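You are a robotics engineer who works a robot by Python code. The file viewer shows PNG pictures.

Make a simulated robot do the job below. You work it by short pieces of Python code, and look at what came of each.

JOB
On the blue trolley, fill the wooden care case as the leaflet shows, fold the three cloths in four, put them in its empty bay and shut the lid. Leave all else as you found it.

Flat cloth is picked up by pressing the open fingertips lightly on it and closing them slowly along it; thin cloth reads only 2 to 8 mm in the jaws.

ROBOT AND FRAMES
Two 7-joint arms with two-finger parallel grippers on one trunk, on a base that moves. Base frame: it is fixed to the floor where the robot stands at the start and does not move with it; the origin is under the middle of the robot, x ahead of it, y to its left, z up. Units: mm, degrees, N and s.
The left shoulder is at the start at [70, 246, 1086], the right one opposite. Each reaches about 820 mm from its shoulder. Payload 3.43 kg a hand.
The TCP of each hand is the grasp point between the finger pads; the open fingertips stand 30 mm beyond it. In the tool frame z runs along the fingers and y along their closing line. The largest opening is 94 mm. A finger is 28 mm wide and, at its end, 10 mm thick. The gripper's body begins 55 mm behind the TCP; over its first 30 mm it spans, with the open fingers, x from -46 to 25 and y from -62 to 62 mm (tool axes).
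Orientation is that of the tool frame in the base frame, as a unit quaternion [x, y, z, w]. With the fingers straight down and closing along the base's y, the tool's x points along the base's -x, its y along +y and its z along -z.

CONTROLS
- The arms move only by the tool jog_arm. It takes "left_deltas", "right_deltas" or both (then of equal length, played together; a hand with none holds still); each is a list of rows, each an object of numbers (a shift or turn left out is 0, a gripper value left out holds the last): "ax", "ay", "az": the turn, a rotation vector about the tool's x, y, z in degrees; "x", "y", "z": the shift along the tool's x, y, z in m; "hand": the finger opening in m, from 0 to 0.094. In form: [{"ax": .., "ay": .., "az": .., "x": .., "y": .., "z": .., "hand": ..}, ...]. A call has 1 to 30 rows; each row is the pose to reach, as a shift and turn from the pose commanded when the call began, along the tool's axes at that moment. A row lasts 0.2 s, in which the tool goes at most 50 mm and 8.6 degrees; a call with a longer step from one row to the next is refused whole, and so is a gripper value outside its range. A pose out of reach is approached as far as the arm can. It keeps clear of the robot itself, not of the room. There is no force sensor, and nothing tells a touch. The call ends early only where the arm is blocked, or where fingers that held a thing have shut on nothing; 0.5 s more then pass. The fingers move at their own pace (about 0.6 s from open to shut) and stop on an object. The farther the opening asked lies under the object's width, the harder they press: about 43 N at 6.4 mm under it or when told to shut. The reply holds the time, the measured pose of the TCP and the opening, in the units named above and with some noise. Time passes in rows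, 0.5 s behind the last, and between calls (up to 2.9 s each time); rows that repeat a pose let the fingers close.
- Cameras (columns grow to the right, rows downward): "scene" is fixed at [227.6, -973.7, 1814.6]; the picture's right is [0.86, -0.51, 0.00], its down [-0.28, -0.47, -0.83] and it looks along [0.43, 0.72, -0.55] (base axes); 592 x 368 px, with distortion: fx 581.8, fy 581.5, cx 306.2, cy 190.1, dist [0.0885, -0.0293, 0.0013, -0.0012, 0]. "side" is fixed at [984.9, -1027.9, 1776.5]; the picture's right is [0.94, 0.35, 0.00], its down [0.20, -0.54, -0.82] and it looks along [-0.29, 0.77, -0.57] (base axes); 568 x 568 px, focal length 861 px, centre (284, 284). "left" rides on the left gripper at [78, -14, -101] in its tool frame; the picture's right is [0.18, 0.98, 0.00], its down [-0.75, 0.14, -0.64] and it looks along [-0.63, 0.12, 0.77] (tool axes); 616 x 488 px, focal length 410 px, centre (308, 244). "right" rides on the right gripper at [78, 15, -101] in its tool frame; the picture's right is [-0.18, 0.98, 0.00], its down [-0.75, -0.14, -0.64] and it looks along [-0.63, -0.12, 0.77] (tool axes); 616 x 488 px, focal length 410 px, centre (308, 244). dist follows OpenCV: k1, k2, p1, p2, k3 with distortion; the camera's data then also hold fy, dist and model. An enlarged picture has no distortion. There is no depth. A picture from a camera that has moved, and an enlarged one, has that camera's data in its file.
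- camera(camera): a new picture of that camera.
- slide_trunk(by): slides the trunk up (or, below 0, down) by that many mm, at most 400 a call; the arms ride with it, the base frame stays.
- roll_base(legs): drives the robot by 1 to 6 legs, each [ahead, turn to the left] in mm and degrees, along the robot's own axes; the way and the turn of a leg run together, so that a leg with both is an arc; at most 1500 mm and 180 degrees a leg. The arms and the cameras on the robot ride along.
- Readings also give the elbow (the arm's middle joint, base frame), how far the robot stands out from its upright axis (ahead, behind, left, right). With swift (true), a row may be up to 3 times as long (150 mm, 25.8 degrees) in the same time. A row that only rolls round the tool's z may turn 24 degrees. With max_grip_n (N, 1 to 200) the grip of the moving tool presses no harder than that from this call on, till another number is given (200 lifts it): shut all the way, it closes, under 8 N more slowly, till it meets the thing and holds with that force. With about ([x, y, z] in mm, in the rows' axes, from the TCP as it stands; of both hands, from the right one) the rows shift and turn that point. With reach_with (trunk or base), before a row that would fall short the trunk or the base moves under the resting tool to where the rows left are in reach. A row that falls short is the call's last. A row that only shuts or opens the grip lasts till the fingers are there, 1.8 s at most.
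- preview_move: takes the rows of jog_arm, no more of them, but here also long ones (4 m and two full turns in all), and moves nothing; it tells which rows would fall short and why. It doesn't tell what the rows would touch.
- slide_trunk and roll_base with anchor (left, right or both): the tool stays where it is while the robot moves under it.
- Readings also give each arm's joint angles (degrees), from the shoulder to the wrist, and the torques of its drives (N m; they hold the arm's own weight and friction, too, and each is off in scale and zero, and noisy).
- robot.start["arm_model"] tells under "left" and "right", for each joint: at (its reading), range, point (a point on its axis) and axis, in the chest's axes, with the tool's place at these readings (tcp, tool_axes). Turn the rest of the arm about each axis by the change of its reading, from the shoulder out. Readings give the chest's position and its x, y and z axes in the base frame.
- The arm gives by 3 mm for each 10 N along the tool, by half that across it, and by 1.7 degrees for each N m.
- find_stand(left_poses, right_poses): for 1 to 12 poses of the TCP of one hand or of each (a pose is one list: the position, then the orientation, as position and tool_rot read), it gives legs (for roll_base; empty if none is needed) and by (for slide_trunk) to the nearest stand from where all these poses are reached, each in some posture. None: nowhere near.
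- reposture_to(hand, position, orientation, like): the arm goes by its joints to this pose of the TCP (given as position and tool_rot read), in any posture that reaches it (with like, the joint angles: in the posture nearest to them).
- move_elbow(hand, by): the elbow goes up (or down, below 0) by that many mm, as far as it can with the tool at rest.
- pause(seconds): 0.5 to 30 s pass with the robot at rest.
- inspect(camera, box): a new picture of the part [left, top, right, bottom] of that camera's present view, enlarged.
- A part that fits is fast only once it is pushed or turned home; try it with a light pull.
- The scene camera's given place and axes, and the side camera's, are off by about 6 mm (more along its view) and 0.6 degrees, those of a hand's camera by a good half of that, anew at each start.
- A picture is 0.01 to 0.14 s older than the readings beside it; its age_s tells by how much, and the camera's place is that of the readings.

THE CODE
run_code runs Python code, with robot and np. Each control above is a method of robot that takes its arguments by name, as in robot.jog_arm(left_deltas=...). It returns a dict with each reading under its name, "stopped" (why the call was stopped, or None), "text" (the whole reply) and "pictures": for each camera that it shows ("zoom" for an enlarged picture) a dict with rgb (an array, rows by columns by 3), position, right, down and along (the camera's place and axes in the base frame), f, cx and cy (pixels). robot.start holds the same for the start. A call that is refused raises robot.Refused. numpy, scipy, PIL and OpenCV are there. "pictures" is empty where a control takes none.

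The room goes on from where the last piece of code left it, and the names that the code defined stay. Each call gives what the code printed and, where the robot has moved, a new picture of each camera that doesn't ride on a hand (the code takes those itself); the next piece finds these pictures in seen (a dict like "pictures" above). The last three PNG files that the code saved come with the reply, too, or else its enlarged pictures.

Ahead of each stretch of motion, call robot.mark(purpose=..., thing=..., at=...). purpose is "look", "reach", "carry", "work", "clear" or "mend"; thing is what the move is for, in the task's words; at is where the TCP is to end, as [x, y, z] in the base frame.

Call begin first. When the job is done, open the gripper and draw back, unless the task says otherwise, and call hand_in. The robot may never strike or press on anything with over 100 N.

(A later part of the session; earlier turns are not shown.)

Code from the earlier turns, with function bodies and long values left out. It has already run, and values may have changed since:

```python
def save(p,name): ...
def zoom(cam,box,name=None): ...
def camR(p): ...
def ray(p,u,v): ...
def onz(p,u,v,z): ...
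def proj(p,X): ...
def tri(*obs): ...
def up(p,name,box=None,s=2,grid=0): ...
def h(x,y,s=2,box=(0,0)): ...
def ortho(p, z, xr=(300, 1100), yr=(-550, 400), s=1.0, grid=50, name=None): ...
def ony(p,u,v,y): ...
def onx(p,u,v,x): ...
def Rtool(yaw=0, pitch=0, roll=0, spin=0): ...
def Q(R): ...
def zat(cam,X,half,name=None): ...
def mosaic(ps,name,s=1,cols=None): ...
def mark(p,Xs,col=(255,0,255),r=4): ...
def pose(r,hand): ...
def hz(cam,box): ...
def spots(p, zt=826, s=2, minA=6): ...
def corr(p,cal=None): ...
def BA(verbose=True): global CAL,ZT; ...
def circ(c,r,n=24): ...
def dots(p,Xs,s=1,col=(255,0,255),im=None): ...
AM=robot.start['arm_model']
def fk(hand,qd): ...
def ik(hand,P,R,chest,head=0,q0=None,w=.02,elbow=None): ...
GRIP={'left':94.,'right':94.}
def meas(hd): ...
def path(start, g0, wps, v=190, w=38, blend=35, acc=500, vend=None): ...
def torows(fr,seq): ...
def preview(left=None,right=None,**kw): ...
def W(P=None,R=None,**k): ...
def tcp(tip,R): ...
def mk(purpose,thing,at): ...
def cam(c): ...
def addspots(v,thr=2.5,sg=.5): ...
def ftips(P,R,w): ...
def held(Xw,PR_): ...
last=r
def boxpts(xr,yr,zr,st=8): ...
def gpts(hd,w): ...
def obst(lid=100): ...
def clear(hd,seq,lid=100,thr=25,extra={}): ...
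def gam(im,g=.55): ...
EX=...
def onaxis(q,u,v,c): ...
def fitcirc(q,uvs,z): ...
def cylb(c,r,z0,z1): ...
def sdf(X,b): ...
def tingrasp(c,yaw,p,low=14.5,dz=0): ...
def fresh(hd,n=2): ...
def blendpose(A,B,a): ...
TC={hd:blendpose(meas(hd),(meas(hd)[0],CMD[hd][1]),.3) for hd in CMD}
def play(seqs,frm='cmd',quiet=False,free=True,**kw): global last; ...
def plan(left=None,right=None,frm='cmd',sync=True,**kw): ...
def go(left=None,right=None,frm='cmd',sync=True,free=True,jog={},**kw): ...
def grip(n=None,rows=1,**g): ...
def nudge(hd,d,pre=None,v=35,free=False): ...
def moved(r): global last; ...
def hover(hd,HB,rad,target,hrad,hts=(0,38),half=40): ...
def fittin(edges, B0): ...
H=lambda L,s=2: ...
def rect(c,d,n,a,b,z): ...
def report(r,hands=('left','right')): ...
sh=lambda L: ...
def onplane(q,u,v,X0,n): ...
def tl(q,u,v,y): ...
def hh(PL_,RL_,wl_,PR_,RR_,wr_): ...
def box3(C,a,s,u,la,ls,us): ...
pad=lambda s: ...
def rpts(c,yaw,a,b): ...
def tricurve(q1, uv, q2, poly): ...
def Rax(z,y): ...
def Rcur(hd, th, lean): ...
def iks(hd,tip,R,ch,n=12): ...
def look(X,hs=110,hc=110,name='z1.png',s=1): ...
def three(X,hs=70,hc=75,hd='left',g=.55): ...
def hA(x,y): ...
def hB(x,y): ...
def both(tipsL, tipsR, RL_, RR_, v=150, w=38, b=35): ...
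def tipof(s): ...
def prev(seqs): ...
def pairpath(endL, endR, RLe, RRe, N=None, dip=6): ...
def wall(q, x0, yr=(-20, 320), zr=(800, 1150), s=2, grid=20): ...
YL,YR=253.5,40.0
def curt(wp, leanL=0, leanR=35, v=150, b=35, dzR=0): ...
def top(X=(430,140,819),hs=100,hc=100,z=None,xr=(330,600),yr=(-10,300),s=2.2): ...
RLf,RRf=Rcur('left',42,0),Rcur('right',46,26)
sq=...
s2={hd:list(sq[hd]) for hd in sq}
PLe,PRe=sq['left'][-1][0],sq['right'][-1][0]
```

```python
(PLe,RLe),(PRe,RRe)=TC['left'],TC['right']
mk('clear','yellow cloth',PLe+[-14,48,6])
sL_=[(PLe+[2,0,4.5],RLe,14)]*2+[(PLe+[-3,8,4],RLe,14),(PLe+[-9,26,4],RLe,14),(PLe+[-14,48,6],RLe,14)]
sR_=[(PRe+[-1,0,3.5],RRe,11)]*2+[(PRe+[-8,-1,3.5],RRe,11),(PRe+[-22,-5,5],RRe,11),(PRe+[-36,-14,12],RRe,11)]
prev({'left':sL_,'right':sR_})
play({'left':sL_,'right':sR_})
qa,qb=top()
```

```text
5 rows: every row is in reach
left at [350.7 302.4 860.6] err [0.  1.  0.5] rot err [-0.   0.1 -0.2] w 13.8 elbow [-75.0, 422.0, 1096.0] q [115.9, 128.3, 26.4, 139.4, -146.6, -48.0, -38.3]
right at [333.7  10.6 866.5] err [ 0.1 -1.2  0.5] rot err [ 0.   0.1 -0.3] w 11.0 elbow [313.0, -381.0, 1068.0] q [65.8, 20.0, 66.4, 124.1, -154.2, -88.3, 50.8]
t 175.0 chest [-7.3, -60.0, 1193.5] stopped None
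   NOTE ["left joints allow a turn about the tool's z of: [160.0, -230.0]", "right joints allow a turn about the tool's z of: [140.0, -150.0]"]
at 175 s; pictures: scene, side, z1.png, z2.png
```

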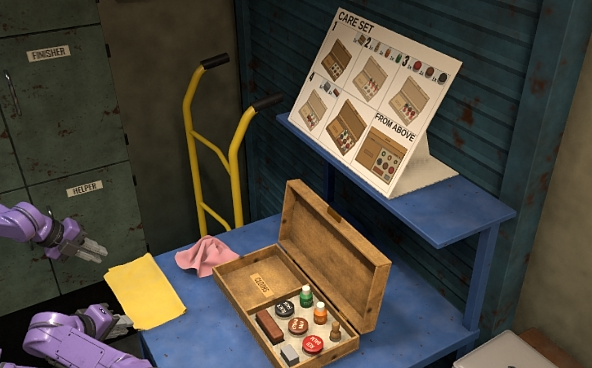

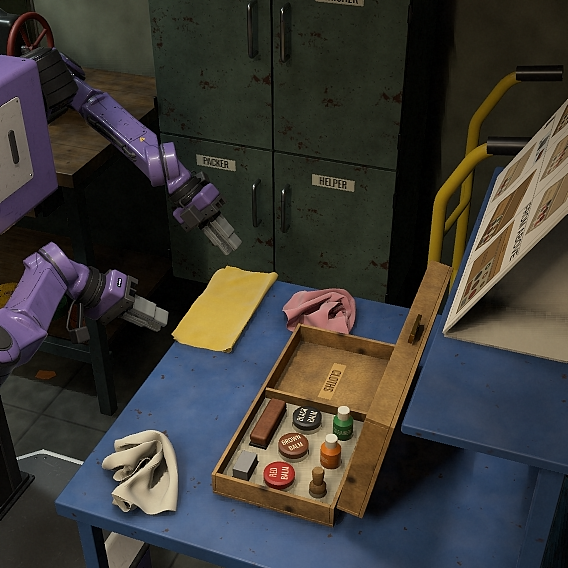

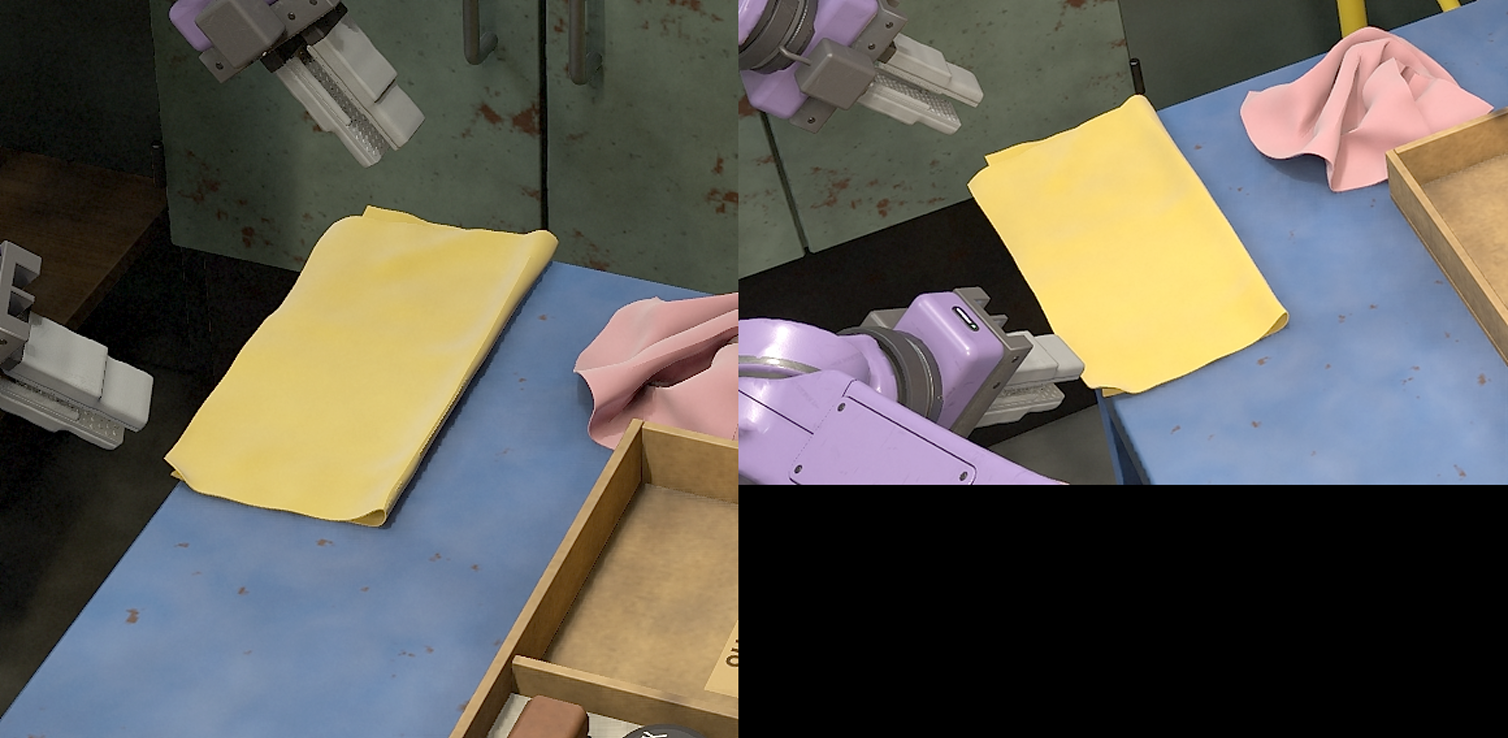

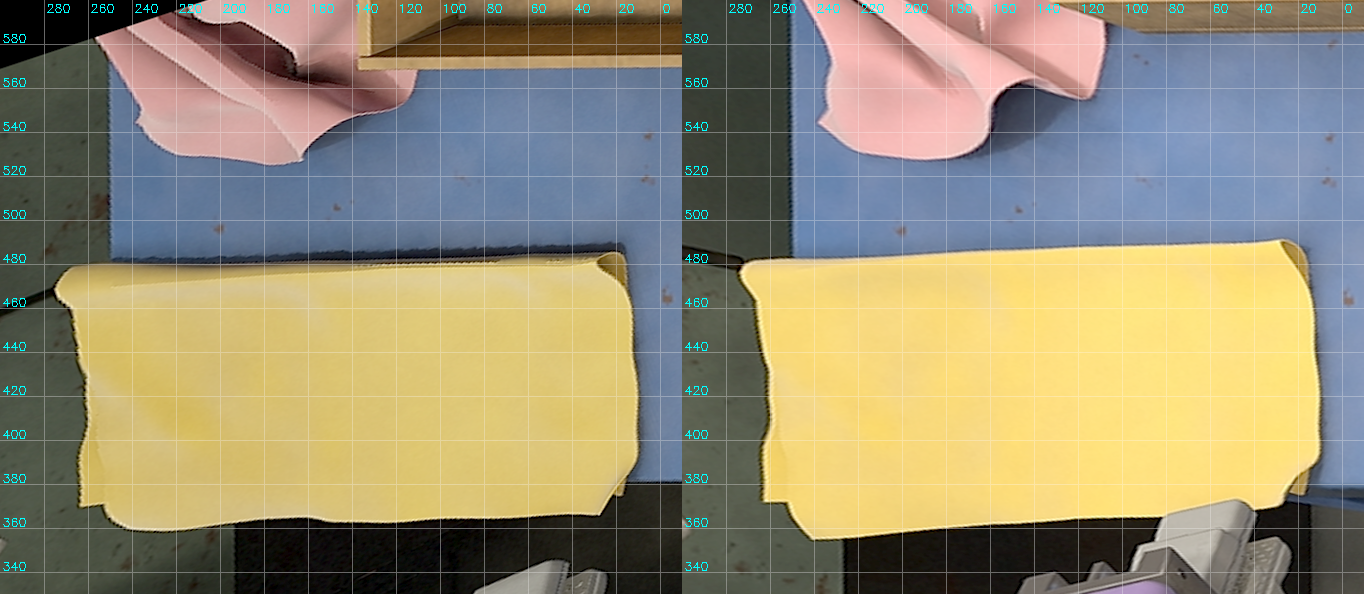

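```python
import inspect as _i
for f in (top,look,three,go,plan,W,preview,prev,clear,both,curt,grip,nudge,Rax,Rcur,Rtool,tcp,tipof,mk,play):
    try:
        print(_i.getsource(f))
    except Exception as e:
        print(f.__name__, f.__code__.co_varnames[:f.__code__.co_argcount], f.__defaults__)
a=cam('side');b=cam('scene')
up(a,'z1',None,2) if False else None
mosaic([a['rgb'],b['rgb']],'z1',1.6)
print(TC,GRIP)
```

```text
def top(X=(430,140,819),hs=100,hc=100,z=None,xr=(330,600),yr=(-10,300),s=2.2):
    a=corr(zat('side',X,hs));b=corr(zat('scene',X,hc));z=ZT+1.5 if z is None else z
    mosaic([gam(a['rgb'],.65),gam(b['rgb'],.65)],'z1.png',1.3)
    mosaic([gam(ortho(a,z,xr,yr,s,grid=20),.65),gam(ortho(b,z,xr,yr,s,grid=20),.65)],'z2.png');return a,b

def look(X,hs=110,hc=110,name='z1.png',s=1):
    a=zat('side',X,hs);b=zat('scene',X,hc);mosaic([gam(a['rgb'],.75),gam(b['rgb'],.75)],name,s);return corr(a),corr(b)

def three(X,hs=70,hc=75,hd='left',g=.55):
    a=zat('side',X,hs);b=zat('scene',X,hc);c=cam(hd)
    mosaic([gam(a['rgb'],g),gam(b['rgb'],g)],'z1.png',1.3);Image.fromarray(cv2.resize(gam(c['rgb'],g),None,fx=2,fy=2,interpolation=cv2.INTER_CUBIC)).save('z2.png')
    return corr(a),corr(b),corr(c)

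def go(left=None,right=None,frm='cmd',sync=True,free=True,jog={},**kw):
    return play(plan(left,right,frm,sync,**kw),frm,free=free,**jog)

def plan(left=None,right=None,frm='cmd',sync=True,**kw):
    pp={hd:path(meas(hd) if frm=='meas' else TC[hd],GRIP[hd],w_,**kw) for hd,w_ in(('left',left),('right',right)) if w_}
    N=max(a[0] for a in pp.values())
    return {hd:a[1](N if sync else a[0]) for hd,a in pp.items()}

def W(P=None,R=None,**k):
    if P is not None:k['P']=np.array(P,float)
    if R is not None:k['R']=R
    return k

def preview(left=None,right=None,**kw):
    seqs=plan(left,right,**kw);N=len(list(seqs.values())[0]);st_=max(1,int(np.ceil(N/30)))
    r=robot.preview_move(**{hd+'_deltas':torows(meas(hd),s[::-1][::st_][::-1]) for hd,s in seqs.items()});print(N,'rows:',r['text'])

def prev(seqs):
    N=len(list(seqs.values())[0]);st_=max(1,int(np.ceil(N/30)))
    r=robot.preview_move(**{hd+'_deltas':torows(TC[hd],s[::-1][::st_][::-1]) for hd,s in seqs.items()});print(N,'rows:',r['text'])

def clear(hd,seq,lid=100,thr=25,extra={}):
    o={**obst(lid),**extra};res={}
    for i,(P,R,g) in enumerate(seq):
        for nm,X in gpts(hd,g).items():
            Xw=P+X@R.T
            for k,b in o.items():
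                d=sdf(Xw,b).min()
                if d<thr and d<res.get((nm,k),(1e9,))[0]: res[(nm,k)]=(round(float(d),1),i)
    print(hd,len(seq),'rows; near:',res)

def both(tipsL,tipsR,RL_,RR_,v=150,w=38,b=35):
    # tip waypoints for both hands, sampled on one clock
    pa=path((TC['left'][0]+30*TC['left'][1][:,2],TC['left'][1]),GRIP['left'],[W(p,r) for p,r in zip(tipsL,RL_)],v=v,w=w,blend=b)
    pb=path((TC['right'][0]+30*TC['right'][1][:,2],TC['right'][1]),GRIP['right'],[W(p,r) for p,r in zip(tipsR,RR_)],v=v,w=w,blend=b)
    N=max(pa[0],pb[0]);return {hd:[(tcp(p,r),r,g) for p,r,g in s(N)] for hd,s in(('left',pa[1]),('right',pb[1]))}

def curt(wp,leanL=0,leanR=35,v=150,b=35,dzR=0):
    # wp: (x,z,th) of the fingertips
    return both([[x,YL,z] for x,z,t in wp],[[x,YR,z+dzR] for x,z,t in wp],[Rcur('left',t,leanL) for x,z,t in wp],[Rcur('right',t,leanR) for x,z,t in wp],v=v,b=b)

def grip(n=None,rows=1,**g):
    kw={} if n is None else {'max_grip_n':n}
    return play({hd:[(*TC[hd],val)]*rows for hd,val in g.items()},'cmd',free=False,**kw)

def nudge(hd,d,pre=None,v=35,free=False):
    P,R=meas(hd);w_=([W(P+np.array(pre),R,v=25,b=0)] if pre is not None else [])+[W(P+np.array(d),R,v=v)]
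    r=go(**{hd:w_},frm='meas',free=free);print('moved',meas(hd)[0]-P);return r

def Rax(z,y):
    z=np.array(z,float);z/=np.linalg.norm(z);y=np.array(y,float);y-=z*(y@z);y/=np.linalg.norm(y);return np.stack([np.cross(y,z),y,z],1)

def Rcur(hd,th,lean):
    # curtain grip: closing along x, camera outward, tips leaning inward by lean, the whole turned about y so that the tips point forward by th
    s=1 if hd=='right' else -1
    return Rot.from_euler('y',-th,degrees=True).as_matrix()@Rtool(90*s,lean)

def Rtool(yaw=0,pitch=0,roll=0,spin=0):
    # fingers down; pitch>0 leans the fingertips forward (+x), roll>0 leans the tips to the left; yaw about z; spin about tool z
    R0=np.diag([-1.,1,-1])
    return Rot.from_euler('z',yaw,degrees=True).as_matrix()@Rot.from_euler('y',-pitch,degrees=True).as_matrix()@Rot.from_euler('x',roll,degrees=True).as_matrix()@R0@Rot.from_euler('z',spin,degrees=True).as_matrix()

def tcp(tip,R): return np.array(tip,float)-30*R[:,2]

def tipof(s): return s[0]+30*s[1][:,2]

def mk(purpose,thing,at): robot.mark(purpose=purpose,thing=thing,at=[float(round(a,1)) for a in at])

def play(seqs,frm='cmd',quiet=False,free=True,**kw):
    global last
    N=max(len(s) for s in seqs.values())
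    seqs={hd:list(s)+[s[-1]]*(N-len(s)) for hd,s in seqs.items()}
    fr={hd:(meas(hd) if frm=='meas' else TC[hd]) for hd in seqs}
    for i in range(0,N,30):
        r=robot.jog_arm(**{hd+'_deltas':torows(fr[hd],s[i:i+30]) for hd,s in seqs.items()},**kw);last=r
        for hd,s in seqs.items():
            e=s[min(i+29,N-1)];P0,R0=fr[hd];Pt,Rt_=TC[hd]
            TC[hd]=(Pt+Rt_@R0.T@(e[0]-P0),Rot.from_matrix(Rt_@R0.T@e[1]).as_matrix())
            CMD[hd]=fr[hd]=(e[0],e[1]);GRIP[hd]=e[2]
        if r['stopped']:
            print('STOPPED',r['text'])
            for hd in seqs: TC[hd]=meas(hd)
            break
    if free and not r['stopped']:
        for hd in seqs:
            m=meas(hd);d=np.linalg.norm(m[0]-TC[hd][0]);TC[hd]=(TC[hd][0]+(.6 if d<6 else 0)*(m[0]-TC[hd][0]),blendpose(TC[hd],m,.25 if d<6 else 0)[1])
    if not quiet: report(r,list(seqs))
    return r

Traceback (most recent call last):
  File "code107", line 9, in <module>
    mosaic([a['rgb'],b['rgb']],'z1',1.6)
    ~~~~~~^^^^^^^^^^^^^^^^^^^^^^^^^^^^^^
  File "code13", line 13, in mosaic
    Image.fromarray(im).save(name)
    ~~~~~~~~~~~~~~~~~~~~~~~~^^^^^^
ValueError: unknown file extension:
at 175 s; pictures: none, as the robot has not moved
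```

```python
a=cam('side');b=cam('scene')
mosaic([a['rgb'],b['rgb']],'z3.png',1.6)
a,b=top()
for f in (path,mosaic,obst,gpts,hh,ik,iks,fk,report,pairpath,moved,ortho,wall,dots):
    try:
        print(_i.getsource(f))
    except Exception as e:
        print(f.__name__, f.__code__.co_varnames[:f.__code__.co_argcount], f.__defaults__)
print(EX)
print(TC,GRIP)
```

```text
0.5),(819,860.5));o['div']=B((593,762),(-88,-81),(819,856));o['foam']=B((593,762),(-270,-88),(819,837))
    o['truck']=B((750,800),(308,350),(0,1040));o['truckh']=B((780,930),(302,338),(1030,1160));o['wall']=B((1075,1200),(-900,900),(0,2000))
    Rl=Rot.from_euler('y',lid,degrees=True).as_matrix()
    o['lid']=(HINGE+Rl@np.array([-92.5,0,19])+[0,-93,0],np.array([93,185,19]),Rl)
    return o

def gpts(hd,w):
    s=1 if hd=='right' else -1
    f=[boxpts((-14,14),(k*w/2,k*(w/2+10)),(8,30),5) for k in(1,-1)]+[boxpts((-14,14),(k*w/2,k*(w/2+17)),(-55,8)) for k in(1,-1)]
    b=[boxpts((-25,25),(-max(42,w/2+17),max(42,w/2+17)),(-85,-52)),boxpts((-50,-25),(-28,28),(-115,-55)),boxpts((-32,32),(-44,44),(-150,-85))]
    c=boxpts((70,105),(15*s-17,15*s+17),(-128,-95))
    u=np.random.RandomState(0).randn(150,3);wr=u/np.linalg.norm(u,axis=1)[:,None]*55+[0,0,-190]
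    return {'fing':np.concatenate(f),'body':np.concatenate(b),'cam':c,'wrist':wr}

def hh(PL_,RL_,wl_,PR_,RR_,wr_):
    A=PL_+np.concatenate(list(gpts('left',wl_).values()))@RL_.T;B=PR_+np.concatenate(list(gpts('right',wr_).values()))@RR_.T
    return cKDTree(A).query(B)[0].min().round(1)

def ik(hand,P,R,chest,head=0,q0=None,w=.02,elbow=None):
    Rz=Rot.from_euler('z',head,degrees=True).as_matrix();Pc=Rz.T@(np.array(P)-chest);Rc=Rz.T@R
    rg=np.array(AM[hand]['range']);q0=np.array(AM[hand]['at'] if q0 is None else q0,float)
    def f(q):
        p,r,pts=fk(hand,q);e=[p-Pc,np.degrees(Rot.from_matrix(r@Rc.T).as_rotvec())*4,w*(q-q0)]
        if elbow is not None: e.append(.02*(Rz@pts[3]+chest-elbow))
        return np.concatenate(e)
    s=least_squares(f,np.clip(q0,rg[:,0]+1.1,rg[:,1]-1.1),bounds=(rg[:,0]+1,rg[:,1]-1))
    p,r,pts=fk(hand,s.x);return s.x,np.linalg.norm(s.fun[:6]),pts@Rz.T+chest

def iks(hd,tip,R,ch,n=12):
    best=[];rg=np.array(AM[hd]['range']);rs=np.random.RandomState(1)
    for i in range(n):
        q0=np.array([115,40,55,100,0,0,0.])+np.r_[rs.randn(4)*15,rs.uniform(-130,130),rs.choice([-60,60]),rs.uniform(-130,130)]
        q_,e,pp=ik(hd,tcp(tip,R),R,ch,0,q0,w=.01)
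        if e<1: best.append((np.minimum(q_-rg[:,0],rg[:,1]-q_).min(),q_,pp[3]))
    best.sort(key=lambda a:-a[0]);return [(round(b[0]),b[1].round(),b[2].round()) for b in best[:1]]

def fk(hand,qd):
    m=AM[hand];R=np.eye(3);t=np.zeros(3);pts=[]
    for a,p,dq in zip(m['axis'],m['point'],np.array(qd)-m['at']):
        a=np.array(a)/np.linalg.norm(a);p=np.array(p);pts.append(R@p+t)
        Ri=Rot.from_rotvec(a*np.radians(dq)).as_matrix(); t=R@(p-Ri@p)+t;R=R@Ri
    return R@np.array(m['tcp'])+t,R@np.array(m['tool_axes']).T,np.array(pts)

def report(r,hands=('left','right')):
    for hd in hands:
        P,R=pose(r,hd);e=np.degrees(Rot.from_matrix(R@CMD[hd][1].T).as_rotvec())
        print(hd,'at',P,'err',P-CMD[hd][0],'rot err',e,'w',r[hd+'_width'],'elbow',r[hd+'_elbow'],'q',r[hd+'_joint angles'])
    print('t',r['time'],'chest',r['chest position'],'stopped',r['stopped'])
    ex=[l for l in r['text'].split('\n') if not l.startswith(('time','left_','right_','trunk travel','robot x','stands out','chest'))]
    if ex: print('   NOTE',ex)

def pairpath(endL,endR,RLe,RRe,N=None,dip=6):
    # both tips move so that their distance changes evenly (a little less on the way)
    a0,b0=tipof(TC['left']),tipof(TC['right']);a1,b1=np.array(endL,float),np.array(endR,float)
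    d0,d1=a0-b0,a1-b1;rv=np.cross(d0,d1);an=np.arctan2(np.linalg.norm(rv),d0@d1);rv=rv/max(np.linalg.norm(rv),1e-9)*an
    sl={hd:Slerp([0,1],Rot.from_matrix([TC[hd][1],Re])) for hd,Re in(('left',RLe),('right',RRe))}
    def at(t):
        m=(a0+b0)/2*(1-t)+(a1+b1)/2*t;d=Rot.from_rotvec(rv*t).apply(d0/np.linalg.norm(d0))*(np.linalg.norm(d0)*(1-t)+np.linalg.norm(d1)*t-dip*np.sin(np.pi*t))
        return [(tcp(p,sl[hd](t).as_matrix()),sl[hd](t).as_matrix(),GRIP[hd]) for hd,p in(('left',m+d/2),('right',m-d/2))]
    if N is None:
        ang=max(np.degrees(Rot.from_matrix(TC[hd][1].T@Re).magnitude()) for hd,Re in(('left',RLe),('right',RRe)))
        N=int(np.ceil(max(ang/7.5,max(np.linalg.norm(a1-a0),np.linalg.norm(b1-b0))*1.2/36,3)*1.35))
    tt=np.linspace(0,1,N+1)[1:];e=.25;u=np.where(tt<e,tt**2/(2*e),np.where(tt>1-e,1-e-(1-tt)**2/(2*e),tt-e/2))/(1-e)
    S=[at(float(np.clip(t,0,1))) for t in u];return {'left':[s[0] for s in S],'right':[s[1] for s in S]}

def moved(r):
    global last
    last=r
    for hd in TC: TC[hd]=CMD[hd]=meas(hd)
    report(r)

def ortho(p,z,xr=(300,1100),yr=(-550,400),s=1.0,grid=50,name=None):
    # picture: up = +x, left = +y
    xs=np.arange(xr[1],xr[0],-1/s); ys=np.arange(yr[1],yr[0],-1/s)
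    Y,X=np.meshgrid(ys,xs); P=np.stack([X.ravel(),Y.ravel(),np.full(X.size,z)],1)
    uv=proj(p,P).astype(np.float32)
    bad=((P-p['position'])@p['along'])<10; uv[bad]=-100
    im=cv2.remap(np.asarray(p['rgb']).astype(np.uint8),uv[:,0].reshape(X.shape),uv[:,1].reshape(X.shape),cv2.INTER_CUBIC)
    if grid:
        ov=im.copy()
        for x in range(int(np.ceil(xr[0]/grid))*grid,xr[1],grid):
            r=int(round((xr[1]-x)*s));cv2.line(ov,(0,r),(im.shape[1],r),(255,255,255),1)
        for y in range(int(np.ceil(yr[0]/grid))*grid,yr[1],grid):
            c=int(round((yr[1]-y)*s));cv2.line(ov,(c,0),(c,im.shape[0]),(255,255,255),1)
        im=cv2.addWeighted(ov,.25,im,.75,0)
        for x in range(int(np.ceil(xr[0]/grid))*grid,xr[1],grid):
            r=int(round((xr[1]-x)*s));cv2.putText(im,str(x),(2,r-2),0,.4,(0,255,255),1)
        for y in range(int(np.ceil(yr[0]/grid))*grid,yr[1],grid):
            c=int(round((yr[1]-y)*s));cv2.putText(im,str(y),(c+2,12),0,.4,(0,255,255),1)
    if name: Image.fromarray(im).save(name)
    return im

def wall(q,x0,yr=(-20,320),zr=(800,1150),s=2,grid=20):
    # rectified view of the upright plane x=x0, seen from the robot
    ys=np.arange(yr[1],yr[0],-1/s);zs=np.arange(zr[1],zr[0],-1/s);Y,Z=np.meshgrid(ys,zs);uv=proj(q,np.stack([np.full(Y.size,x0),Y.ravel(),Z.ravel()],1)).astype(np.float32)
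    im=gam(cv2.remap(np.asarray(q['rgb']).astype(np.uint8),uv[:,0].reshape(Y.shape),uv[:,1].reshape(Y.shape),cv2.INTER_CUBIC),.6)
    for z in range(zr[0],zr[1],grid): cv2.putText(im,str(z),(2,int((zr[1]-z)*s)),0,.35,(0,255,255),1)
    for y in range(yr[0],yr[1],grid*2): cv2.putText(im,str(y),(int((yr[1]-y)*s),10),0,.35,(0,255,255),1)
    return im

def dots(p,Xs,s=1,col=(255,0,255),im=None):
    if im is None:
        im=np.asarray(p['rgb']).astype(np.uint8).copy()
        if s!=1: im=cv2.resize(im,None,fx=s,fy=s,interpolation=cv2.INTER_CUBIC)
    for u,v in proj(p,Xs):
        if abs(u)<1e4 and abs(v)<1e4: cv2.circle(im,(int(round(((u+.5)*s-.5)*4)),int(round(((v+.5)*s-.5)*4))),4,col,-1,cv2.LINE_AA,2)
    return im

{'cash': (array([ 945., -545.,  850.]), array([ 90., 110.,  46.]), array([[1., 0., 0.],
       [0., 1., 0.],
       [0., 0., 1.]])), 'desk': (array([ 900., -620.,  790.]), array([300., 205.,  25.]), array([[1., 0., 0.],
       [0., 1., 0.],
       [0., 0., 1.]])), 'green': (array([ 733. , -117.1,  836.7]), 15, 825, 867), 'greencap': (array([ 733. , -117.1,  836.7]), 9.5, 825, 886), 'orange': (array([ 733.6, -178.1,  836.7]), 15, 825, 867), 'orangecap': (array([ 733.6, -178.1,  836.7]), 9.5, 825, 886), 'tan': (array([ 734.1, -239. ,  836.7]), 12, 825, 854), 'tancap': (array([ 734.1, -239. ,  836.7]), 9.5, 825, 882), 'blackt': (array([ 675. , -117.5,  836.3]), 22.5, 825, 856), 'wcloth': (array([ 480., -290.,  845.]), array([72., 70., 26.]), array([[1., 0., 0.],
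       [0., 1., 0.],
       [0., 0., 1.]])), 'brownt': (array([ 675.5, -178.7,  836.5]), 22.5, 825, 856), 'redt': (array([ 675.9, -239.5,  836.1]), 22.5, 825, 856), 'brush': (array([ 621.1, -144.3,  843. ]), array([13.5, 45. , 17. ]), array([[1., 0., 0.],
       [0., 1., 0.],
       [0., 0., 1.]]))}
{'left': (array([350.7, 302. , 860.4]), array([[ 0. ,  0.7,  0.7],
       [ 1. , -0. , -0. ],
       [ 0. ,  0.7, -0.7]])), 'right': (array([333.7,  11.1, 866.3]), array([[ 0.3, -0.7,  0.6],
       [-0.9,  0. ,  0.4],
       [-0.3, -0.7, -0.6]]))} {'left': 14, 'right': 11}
at 175 s; pictures: z3.png, z1.png, z2.png
```

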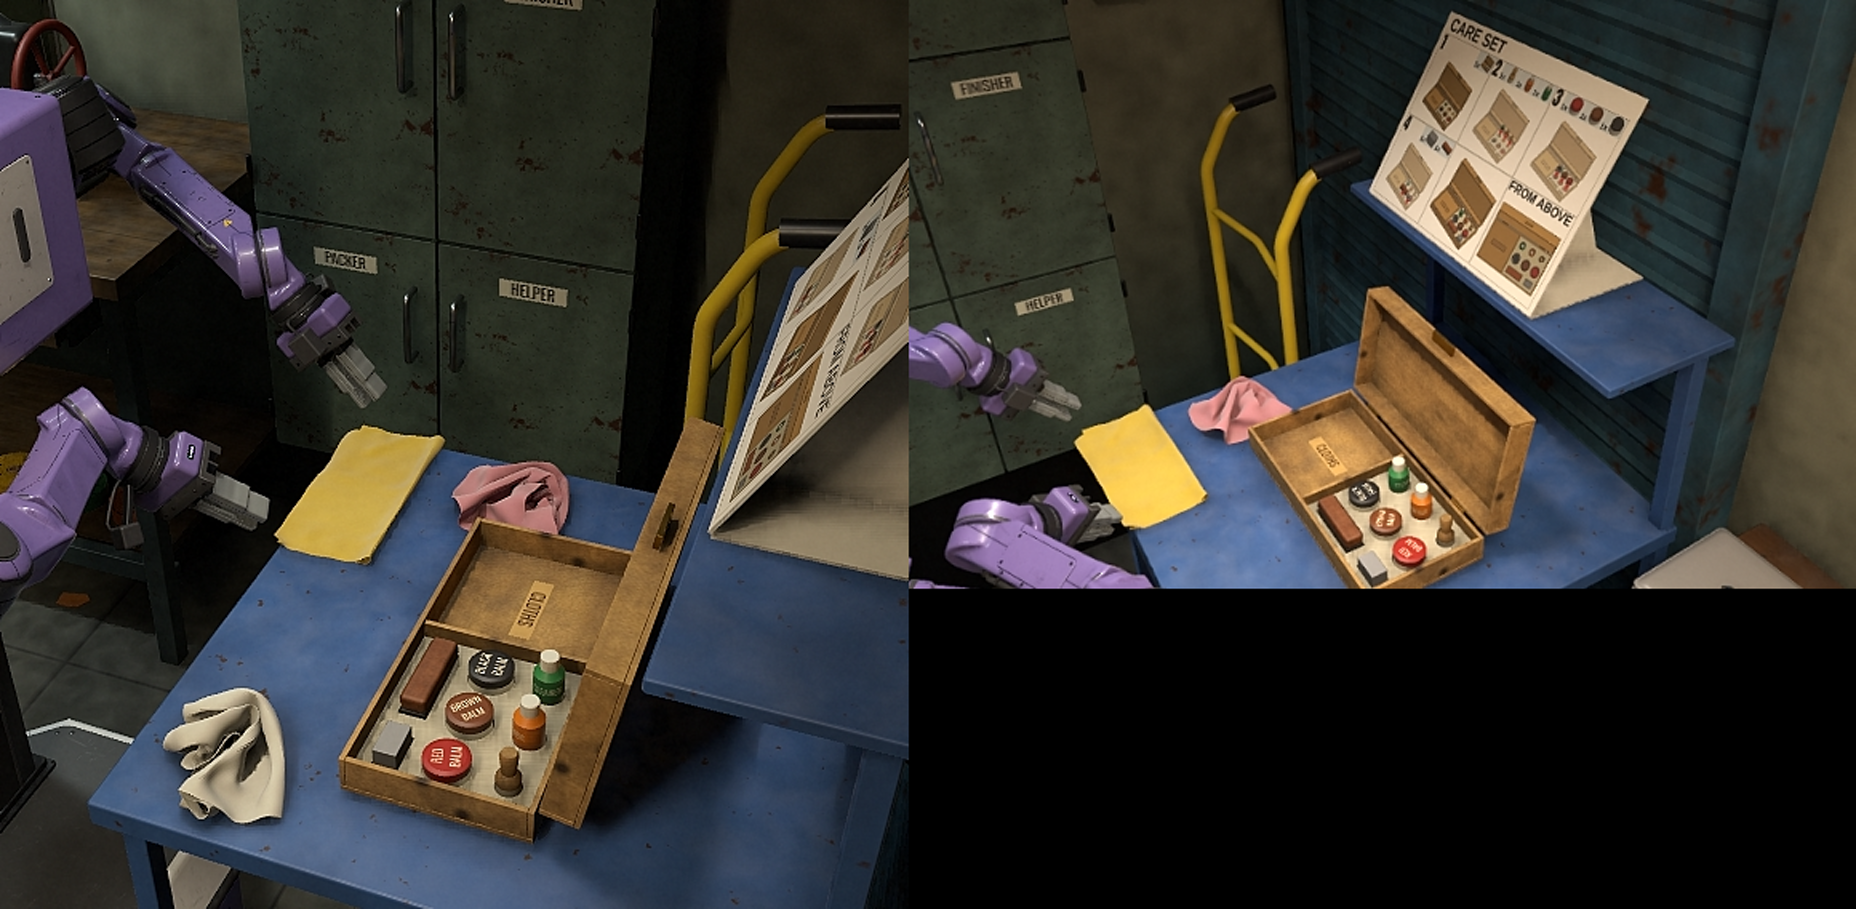

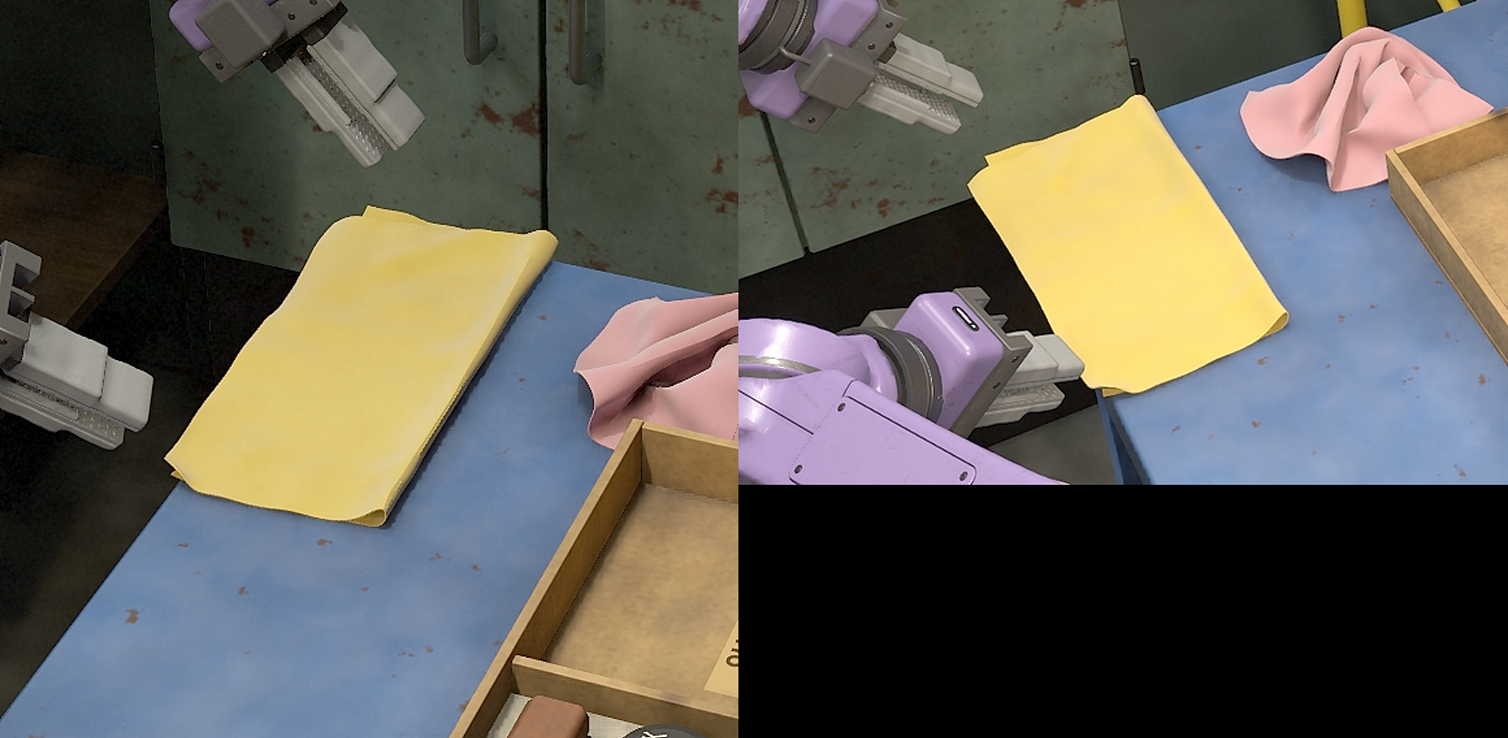

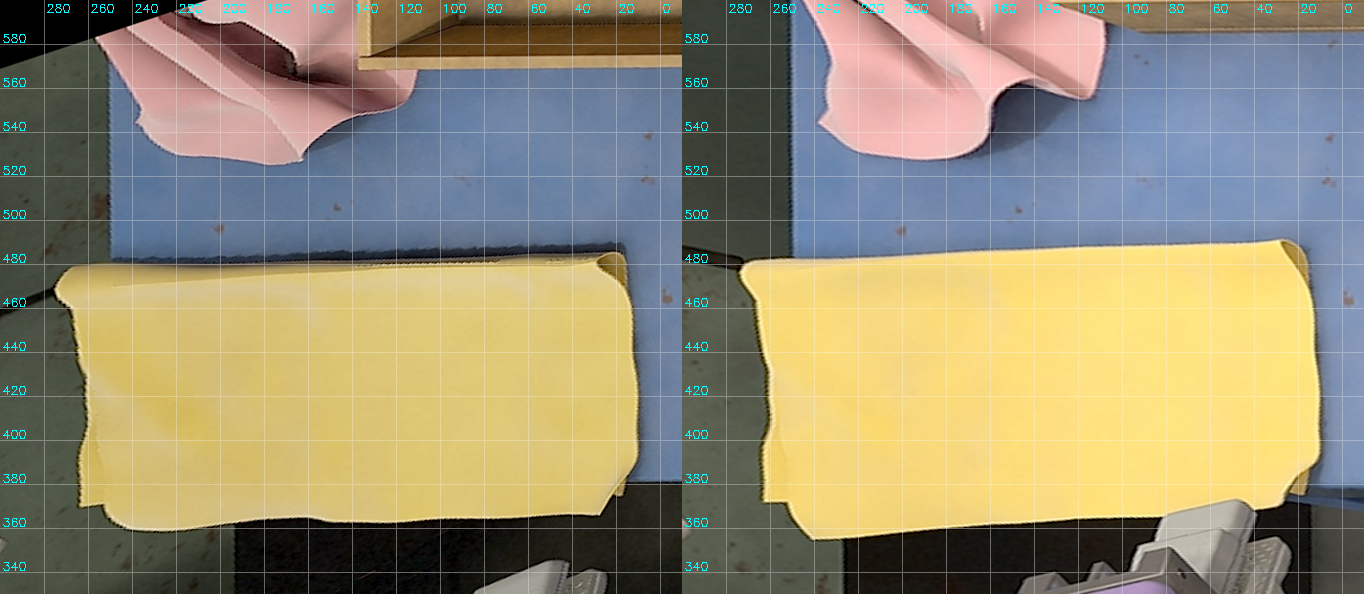

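```python
def Rend(a):
    # left hand, closing in the y-z plane; a = angle of the fingers from pointing to -y (0) over straight down (90) to +y
    a=np.radians(a);return Rax([0,-np.cos(a),-np.sin(a)],[0,-np.sin(a),np.cos(a)])
def Rfr(a,hd='right'):
    # fingers forward and down by a, closing in the x-z plane, camera outward
    return Rcur(hd,90-a,0)
XG=428
def T(tip,R,**k): return W(tcp(tip,R),R,**k)
app=[T([XG-15,305,840],Rend(28),g=30),T([XG,278,829],Rend(20),g=30)]
arc=[(252,822,20),(228,866,50),(188,908,82),(140,927,100),(95,912,113),(55,878,124),(30,845,128),(26,831,128)]
fold=[T([XG,y,z],Rend(a)) for y,z,a in arc]
rw=[T([325,-40,845],Rfr(22),g=30)]
preview(left=app,right=rw)
preview(left=app+fold)
ch=np.array(last['chest position']);q=np.array(last['left_joint angles'])
S=plan(left=app+fold)['left']
for i,(P,R,g) in enumerate(S):
    q,e,pp=ik('left',P,R,ch,0,q,w=.03)
    if i%3==0 or i==len(S)-1: print(i,tipof((P,R)).round(),q.round(),round(e,1),pp[3].round())
q=np.array(last['right_joint angles'])
S=plan(right=rw+[T([379,78,822],Rfr(22)),T([440,70,960],Rfr(35)),T([715,0,950],Rfr(40)),T([645,0,835],Rfr(60))])['right']
for i,(P,R,g) in enumerate(S):
    q,e,pp=ik('right',P,R,ch,0,q,w=.03)
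    if i%3==0 or i==len(S)-1: print(i,tipof((P,R)).round(),q.round(),round(e,1),pp[3].round())
prev({'right':S})
print(AM['left']['range'])
```

```text
15 rows: left hand would fall short: row 13, 14, 15 (row 13: joint 1 at its end (1 is at the shoulder); short by 8.0 mm and 8.0 degrees; another posture of the arm reaches the last pose; with reach_with the robot looks for a place from which the rows are in reach)
32 rows: left hand would fall short: row 6, 7, 8, 9, 10, 11, 12, 13, 14, 15, 16 (row 6: joint 1 at its end (1 is at the shoulder); short by 2.0 mm and 3.0 degrees; another posture of the arm reaches the last pose; with reach_with the robot looks for a place from which the rows are in reach)
0 [375. 302. 838.] [ 113.  125.   30.  137. -143.  -41.  -45.] 0.0 [ -70.  432. 1110.]
3 [388. 300. 838.] [  97.  113.   44.  126.  -89.  -17. -110.] 0.1 [ -28.  461. 1160.]
6 [399. 299. 839.] [ 126.  117.   27.  111.  -47.  -48. -152.] 0.0 [ -18.  451. 1104.]
9 [407. 301. 840.] [ 153.  113.    6.   93.  -28.  -76. -164.] 0.0 [  40.  455. 1082.]
12 [415. 299. 838.] [ 169.  121.    0.   84.  -26. -101. -163.] 27.5 [  63.  435. 1042.]
15 [428. 246. 831.] [ 169.  127.    0.   91.  -34.  -95. -161.] 34.8 [  59.  418. 1017.]
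18 [428. 228. 862.] [ 169.  117.    0.  108.  -53.  -88. -144.] 26.3 [  66.  443. 1057.]
21 [428. 202. 892.] [ 169.  108.    0.  125.  -70.  -87. -123.] 49.6 [  74.  462. 1099.]
24 [428. 161. 918.] [ 129.   44.   36.  119.  -57.  -69. -104.] 0.0 [ 248.  375. 1314.]
27 [428.  93. 908.] [124.  11.  40. 108. -47. -80. -84.] 0.0 [ 314.  223. 1336.]
30 [428.  29. 840.] [109. -14.  37.  85. -38. -91. -75.] 0.0 [ 332.  100. 1260.]
31 [428.  26. 831.] [107. -15.  36.  83. -38. -91. -75.] 0.0 [ 333.   96. 1252.]
0 [350.  15. 847.] [  63.   19.   66.  124. -154.  -97.   53.] 0.0 [ 308. -376. 1053.]
3 [334. -22. 845.] [  43.   15.   70.  118. -159. -132.   61.] 0.0 [ 251. -355.  978.]
6 [352.  20. 833.] [  39.    4.   72.  103. -160. -135.   61.] 0.0 [ 240. -300.  963.]
9 [402.  75. 874.] [  46.   -4.   81.   96. -151. -128.   52.] 0.0 [ 265. -255.  990.]
12 [461.  65. 958.] [  52.   -2.   98.  101. -136. -129.   38.] 0.0 [ 293. -265. 1020.]
15 [570.  37. 955.] [  62.    3.  100.   89. -136. -106.   23.] 0.0 [ 322. -290. 1063.]
18 [679.   9. 951.] [  69.    0.  101.   66. -136.  -84.    6.] 0.0 [ 336. -279. 1097.]
21 [667.   0. 871.] [  66.   -3.  102.   54. -127.  -80.   -4.] 0.0 [ 327. -260. 1082.]
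23 [645.   0. 835.] [  63.   -4.  103.   52. -123.  -81.   -6.] 0.0 [ 322. -255. 1071.]
24 rows: every row is in reach
[[-66.0, 170.0], [-23.0, 147.0], [-147.0, 147.0], [2.0, 144.0], [-164.0, 164.0], [-164.0, 164.0], [-172.0, 172.0]]
at 175 s; pictures: scene, side
```

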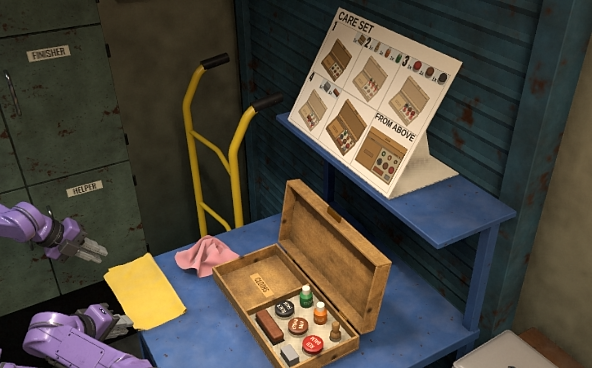

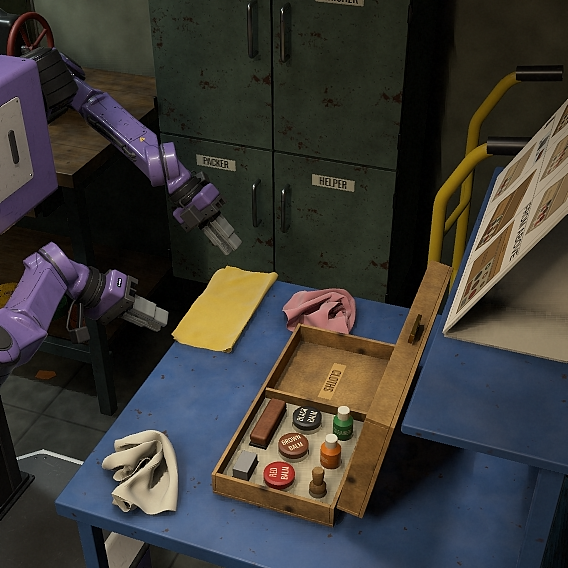

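```python
ch=np.array(last['chest position']);q00=np.array(last['left_joint angles'])
def track(hd,S,q,ch,w=.03,step=3,show=True):
    rg=np.array(AM[hd]['range']);out=[]
    for i,(P,R,g) in enumerate(S):
        q,e,pp=ik(hd,P,R,ch,0,q,w=w);out.append((q,e,pp[3]))
        if show and (i%step==0 or i==len(S)-1): print(i,tipof((P,R)).round(),q.round(),round(e,1),pp[3].round())
    return out
def allik(hd,tip,R,ch,n=30):
    res=[];rg=np.array(AM[hd]['range']);rs=np.random.RandomState(1)
    for i in range(n):
        q0=np.array([100,60,55,100,0,0,0.])+np.r_[rs.randn(4)*[25,35,35,15],rs.uniform(-130,130),rs.choice([-60,60]),rs.uniform(-130,130)]
        q_,e,pp=ik(hd,tcp(tip,R),R,ch,0,q0,w=.01)
        if e<1: res.append((round(np.minimum(q_-rg[:,0],rg[:,1]-q_).min()),q_.round(),pp[3].round()))
    res.sort(key=lambda a:-a[0]);return res
Fz=np.diag([-1.,-1,1])
for nm,F in(('cam +x',np.eye(3)),('cam -x',Fz)):
    print(nm)
    for a in allik('left',[XG,278,829],Rend(20)@F,ch)[:9]: print('  ',a)
print(q00)
app2=[T([XG-15,305,845],Rend(35)@Fz,g=30),T([XG,278,829],Rend(20)@Fz,g=30)]
fold2=[T([XG,y,z],Rend(a)@Fz) for y,z,a in arc]
preview(left=app2+fold2)
_=track('left',plan(left=app2+fold2)['left'],q00,ch)
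```

```text
cam +x
   (33, array([ 45.,  68., 100.,  67., 131.,  96., -64.]), array([ 160.,  445., 1102.]))
   (31, array([ 48.,  69.,  95.,  67., 133.,  95., -65.]), array([ 163.,  445., 1107.]))
   (28, array([ 52.,  69.,  90.,  67., 136.,  95., -66.]), array([ 167.,  445., 1111.]))
   (27, array([  96.,   36.,   -8.,   67.,   87., -110.,  145.]), array([ 296.,  360., 1187.]))
   (25, array([ 58.,  69.,  81.,  67., 139.,  94., -67.]), array([ 173.,  445., 1119.]))
   (23, array([ 60.,  68.,  78.,  67., 141.,  94., -68.]), array([ 175.,  445., 1122.]))
   (20, array([ 65.,  68.,  71.,  67., 144.,  94., -70.]), array([ 181.,  444., 1128.]))
   (19, array([ 66.,  68.,  70.,  67., 145.,  94., -70.]), array([ 181.,  444., 1128.]))
   (17, array([ 69.,  67.,  65.,  67., 147.,  94., -71.]), array([ 186.,  443., 1133.]))
cam -x
   (65, array([ 77.,  65.,  53.,  67.,  29., -93., -18.]), array([ 197.,  440., 1144.]))
   (65, array([ 93.,  54.,  20.,  67.,  53., -97., -29.]), array([ 241.,  415., 1175.]))
   (65, array([ 60.,  68.,  77.,  67.,  18., -94., -12.]), array([ 175.,  445., 1122.]))
   (65, array([ 88.,  60.,  32.,  67.,  42., -95., -25.]), array([ 222.,  428., 1163.]))
   (65, array([ 66.,  68.,  70.,  67.,  21., -94., -14.]), array([ 181.,  444., 1129.]))
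   (65, array([ 74.,  66.,  58.,  67.,  26., -93., -17.]), array([ 192.,  442., 1139.]))
   (65, array([ 85.,  62.,  39.,  67.,  37., -94., -22.]), array([ 212.,  433., 1157.]))
   (65, array([ 82.,  63.,  43.,  67.,  34., -94., -21.]), array([ 207.,  436., 1152.]))
   (65, array([ 72.,  67.,  60.,  67.,  25., -93., -16.]), array([ 189.,  442., 1137.]))
[ 115.9  128.3   26.4  139.4 -146.6  -48.   -38.3]
37 rows: every row is in reach
0 [372. 303. 837.] [ 118.  126.   27.  139. -140.  -52.  -35.] 0.0 [ -65.  429. 1096.]
3 [378. 305. 834.] [ 122.  116.   30.  133. -113.  -62.  -22.] 0.0 [ -20.  453. 1111.]
6 [383. 306. 833.] [127. 107.  30. 123. -87. -66. -15.] 0.0 [  23.  468. 1132.]
9 [390. 306. 834.] [129.  96.  26. 111. -60. -66. -13.] 0.0 [  66.  476. 1162.]
12 [399. 305. 838.] [123.  84.  24.  98. -29. -65. -18.] 0.0 [ 115.  473. 1195.]
15 [409. 304. 843.] [110.  75.  28.  86.   1. -74. -18.] 0.0 [ 154.  463. 1199.]
18 [426. 278. 831.] [ 85.  63.  40.  68.  35. -93. -22.] 0.0 [ 208.  436. 1159.]
21 [428. 241. 840.] [103.  67.  32.  87.  13. -69. -19.] 0.0 [ 191.  448. 1196.]
24 [428. 221. 871.] [133.  60.  11. 106. -15. -49.   3.] 0.0 [ 192.  434. 1274.]
27 [428. 193. 900.] [143.  30.   6. 117. -22. -36.  23.] 0.0 [ 237.  331. 1376.]
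30 [428. 142. 923.] [146.  -2.  13. 117. -17. -39.  45.] 0.0 [ 249.  171. 1417.]
33 [428.  67. 888.] [133. -22.  23. 100. -20. -62.  78.] 0.0 [ 274.   67. 1354.]
36 [428.  26. 831.] [112. -22.  29.  83. -30. -82.  97.] 0.0 [ 316.   65. 1269.]
at 175 s; pictures: scene, side
```

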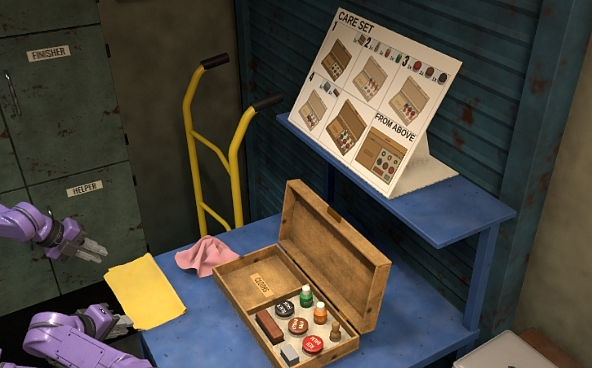

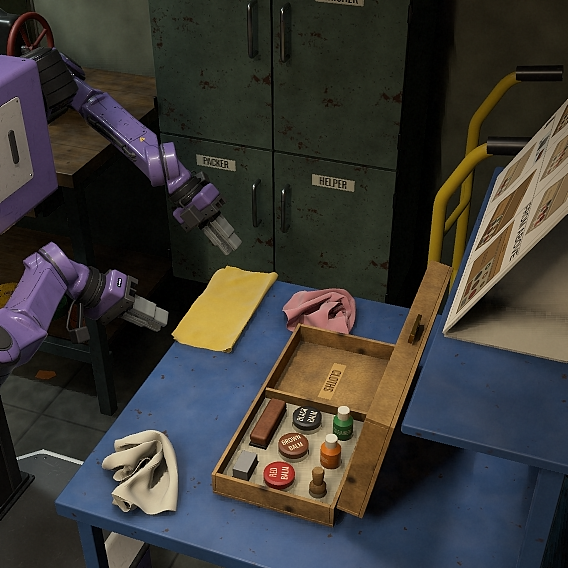

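```python
def Re(a): return Rend(a)@Fz
rw=[T([318,-30,835],Rfr(22),g=30)]
print('gap',[hh(tcp([XG,y,z],Re(a)),Re(a),2,rw[0]['P'],rw[0]['R'],30) for y,z,a in arc])
app2=[T([XG-25,303,845],Re(30),g=30),T([XG,280,830],Re(20),g=30)]
S=plan(left=app2,right=rw);clear('left',S['left'],extra=EX);clear('right',S['right'],extra=EX);prev(S)
mk('reach','yellow cloth',app2[-1]['P'])
r=play(S)
a,b,c=three((XG,258,820),55,60,'left')
```

```text
gap [np.float64(279.3), np.float64(251.4), np.float64(217.8), np.float64(179.0), np.float64(129.7), np.float64(88.1), np.float64(59.4), np.float64(50.8)]
left 20 rows; near: {}
right 20 rows; near: {}
20 rows: every row is in reach
left at [428.1 308.8 840. ] err [ 0.1  0.6 -0.3] rot err [-0.  -0.1 -0.2] w 28.7 elbow [218.0, 430.0, 1160.0] q [86.7, 61.1, 34.7, 66.8, 40.1, -95.0, -23.5]
right at [289.9 -30.4 846.5] err [-0.3 -0.4  0.3] rot err [-0.2  0.  -0.2] w 28.4 elbow [252.0, -330.0, 975.0] q [43.5, 9.8, 63.9, 113.3, -147.3, -149.4, 77.8]
t 179.5 chest [-7.2, -59.8, 1193.6] stopped None
   NOTE ["left joints allow a turn about the tool's z of: [160.0, -200.0]", "right joints allow a turn about the tool's z of: [110.0, -290.0]"]
at 179 s; pictures: scene, side, z1.png, z2.png
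```

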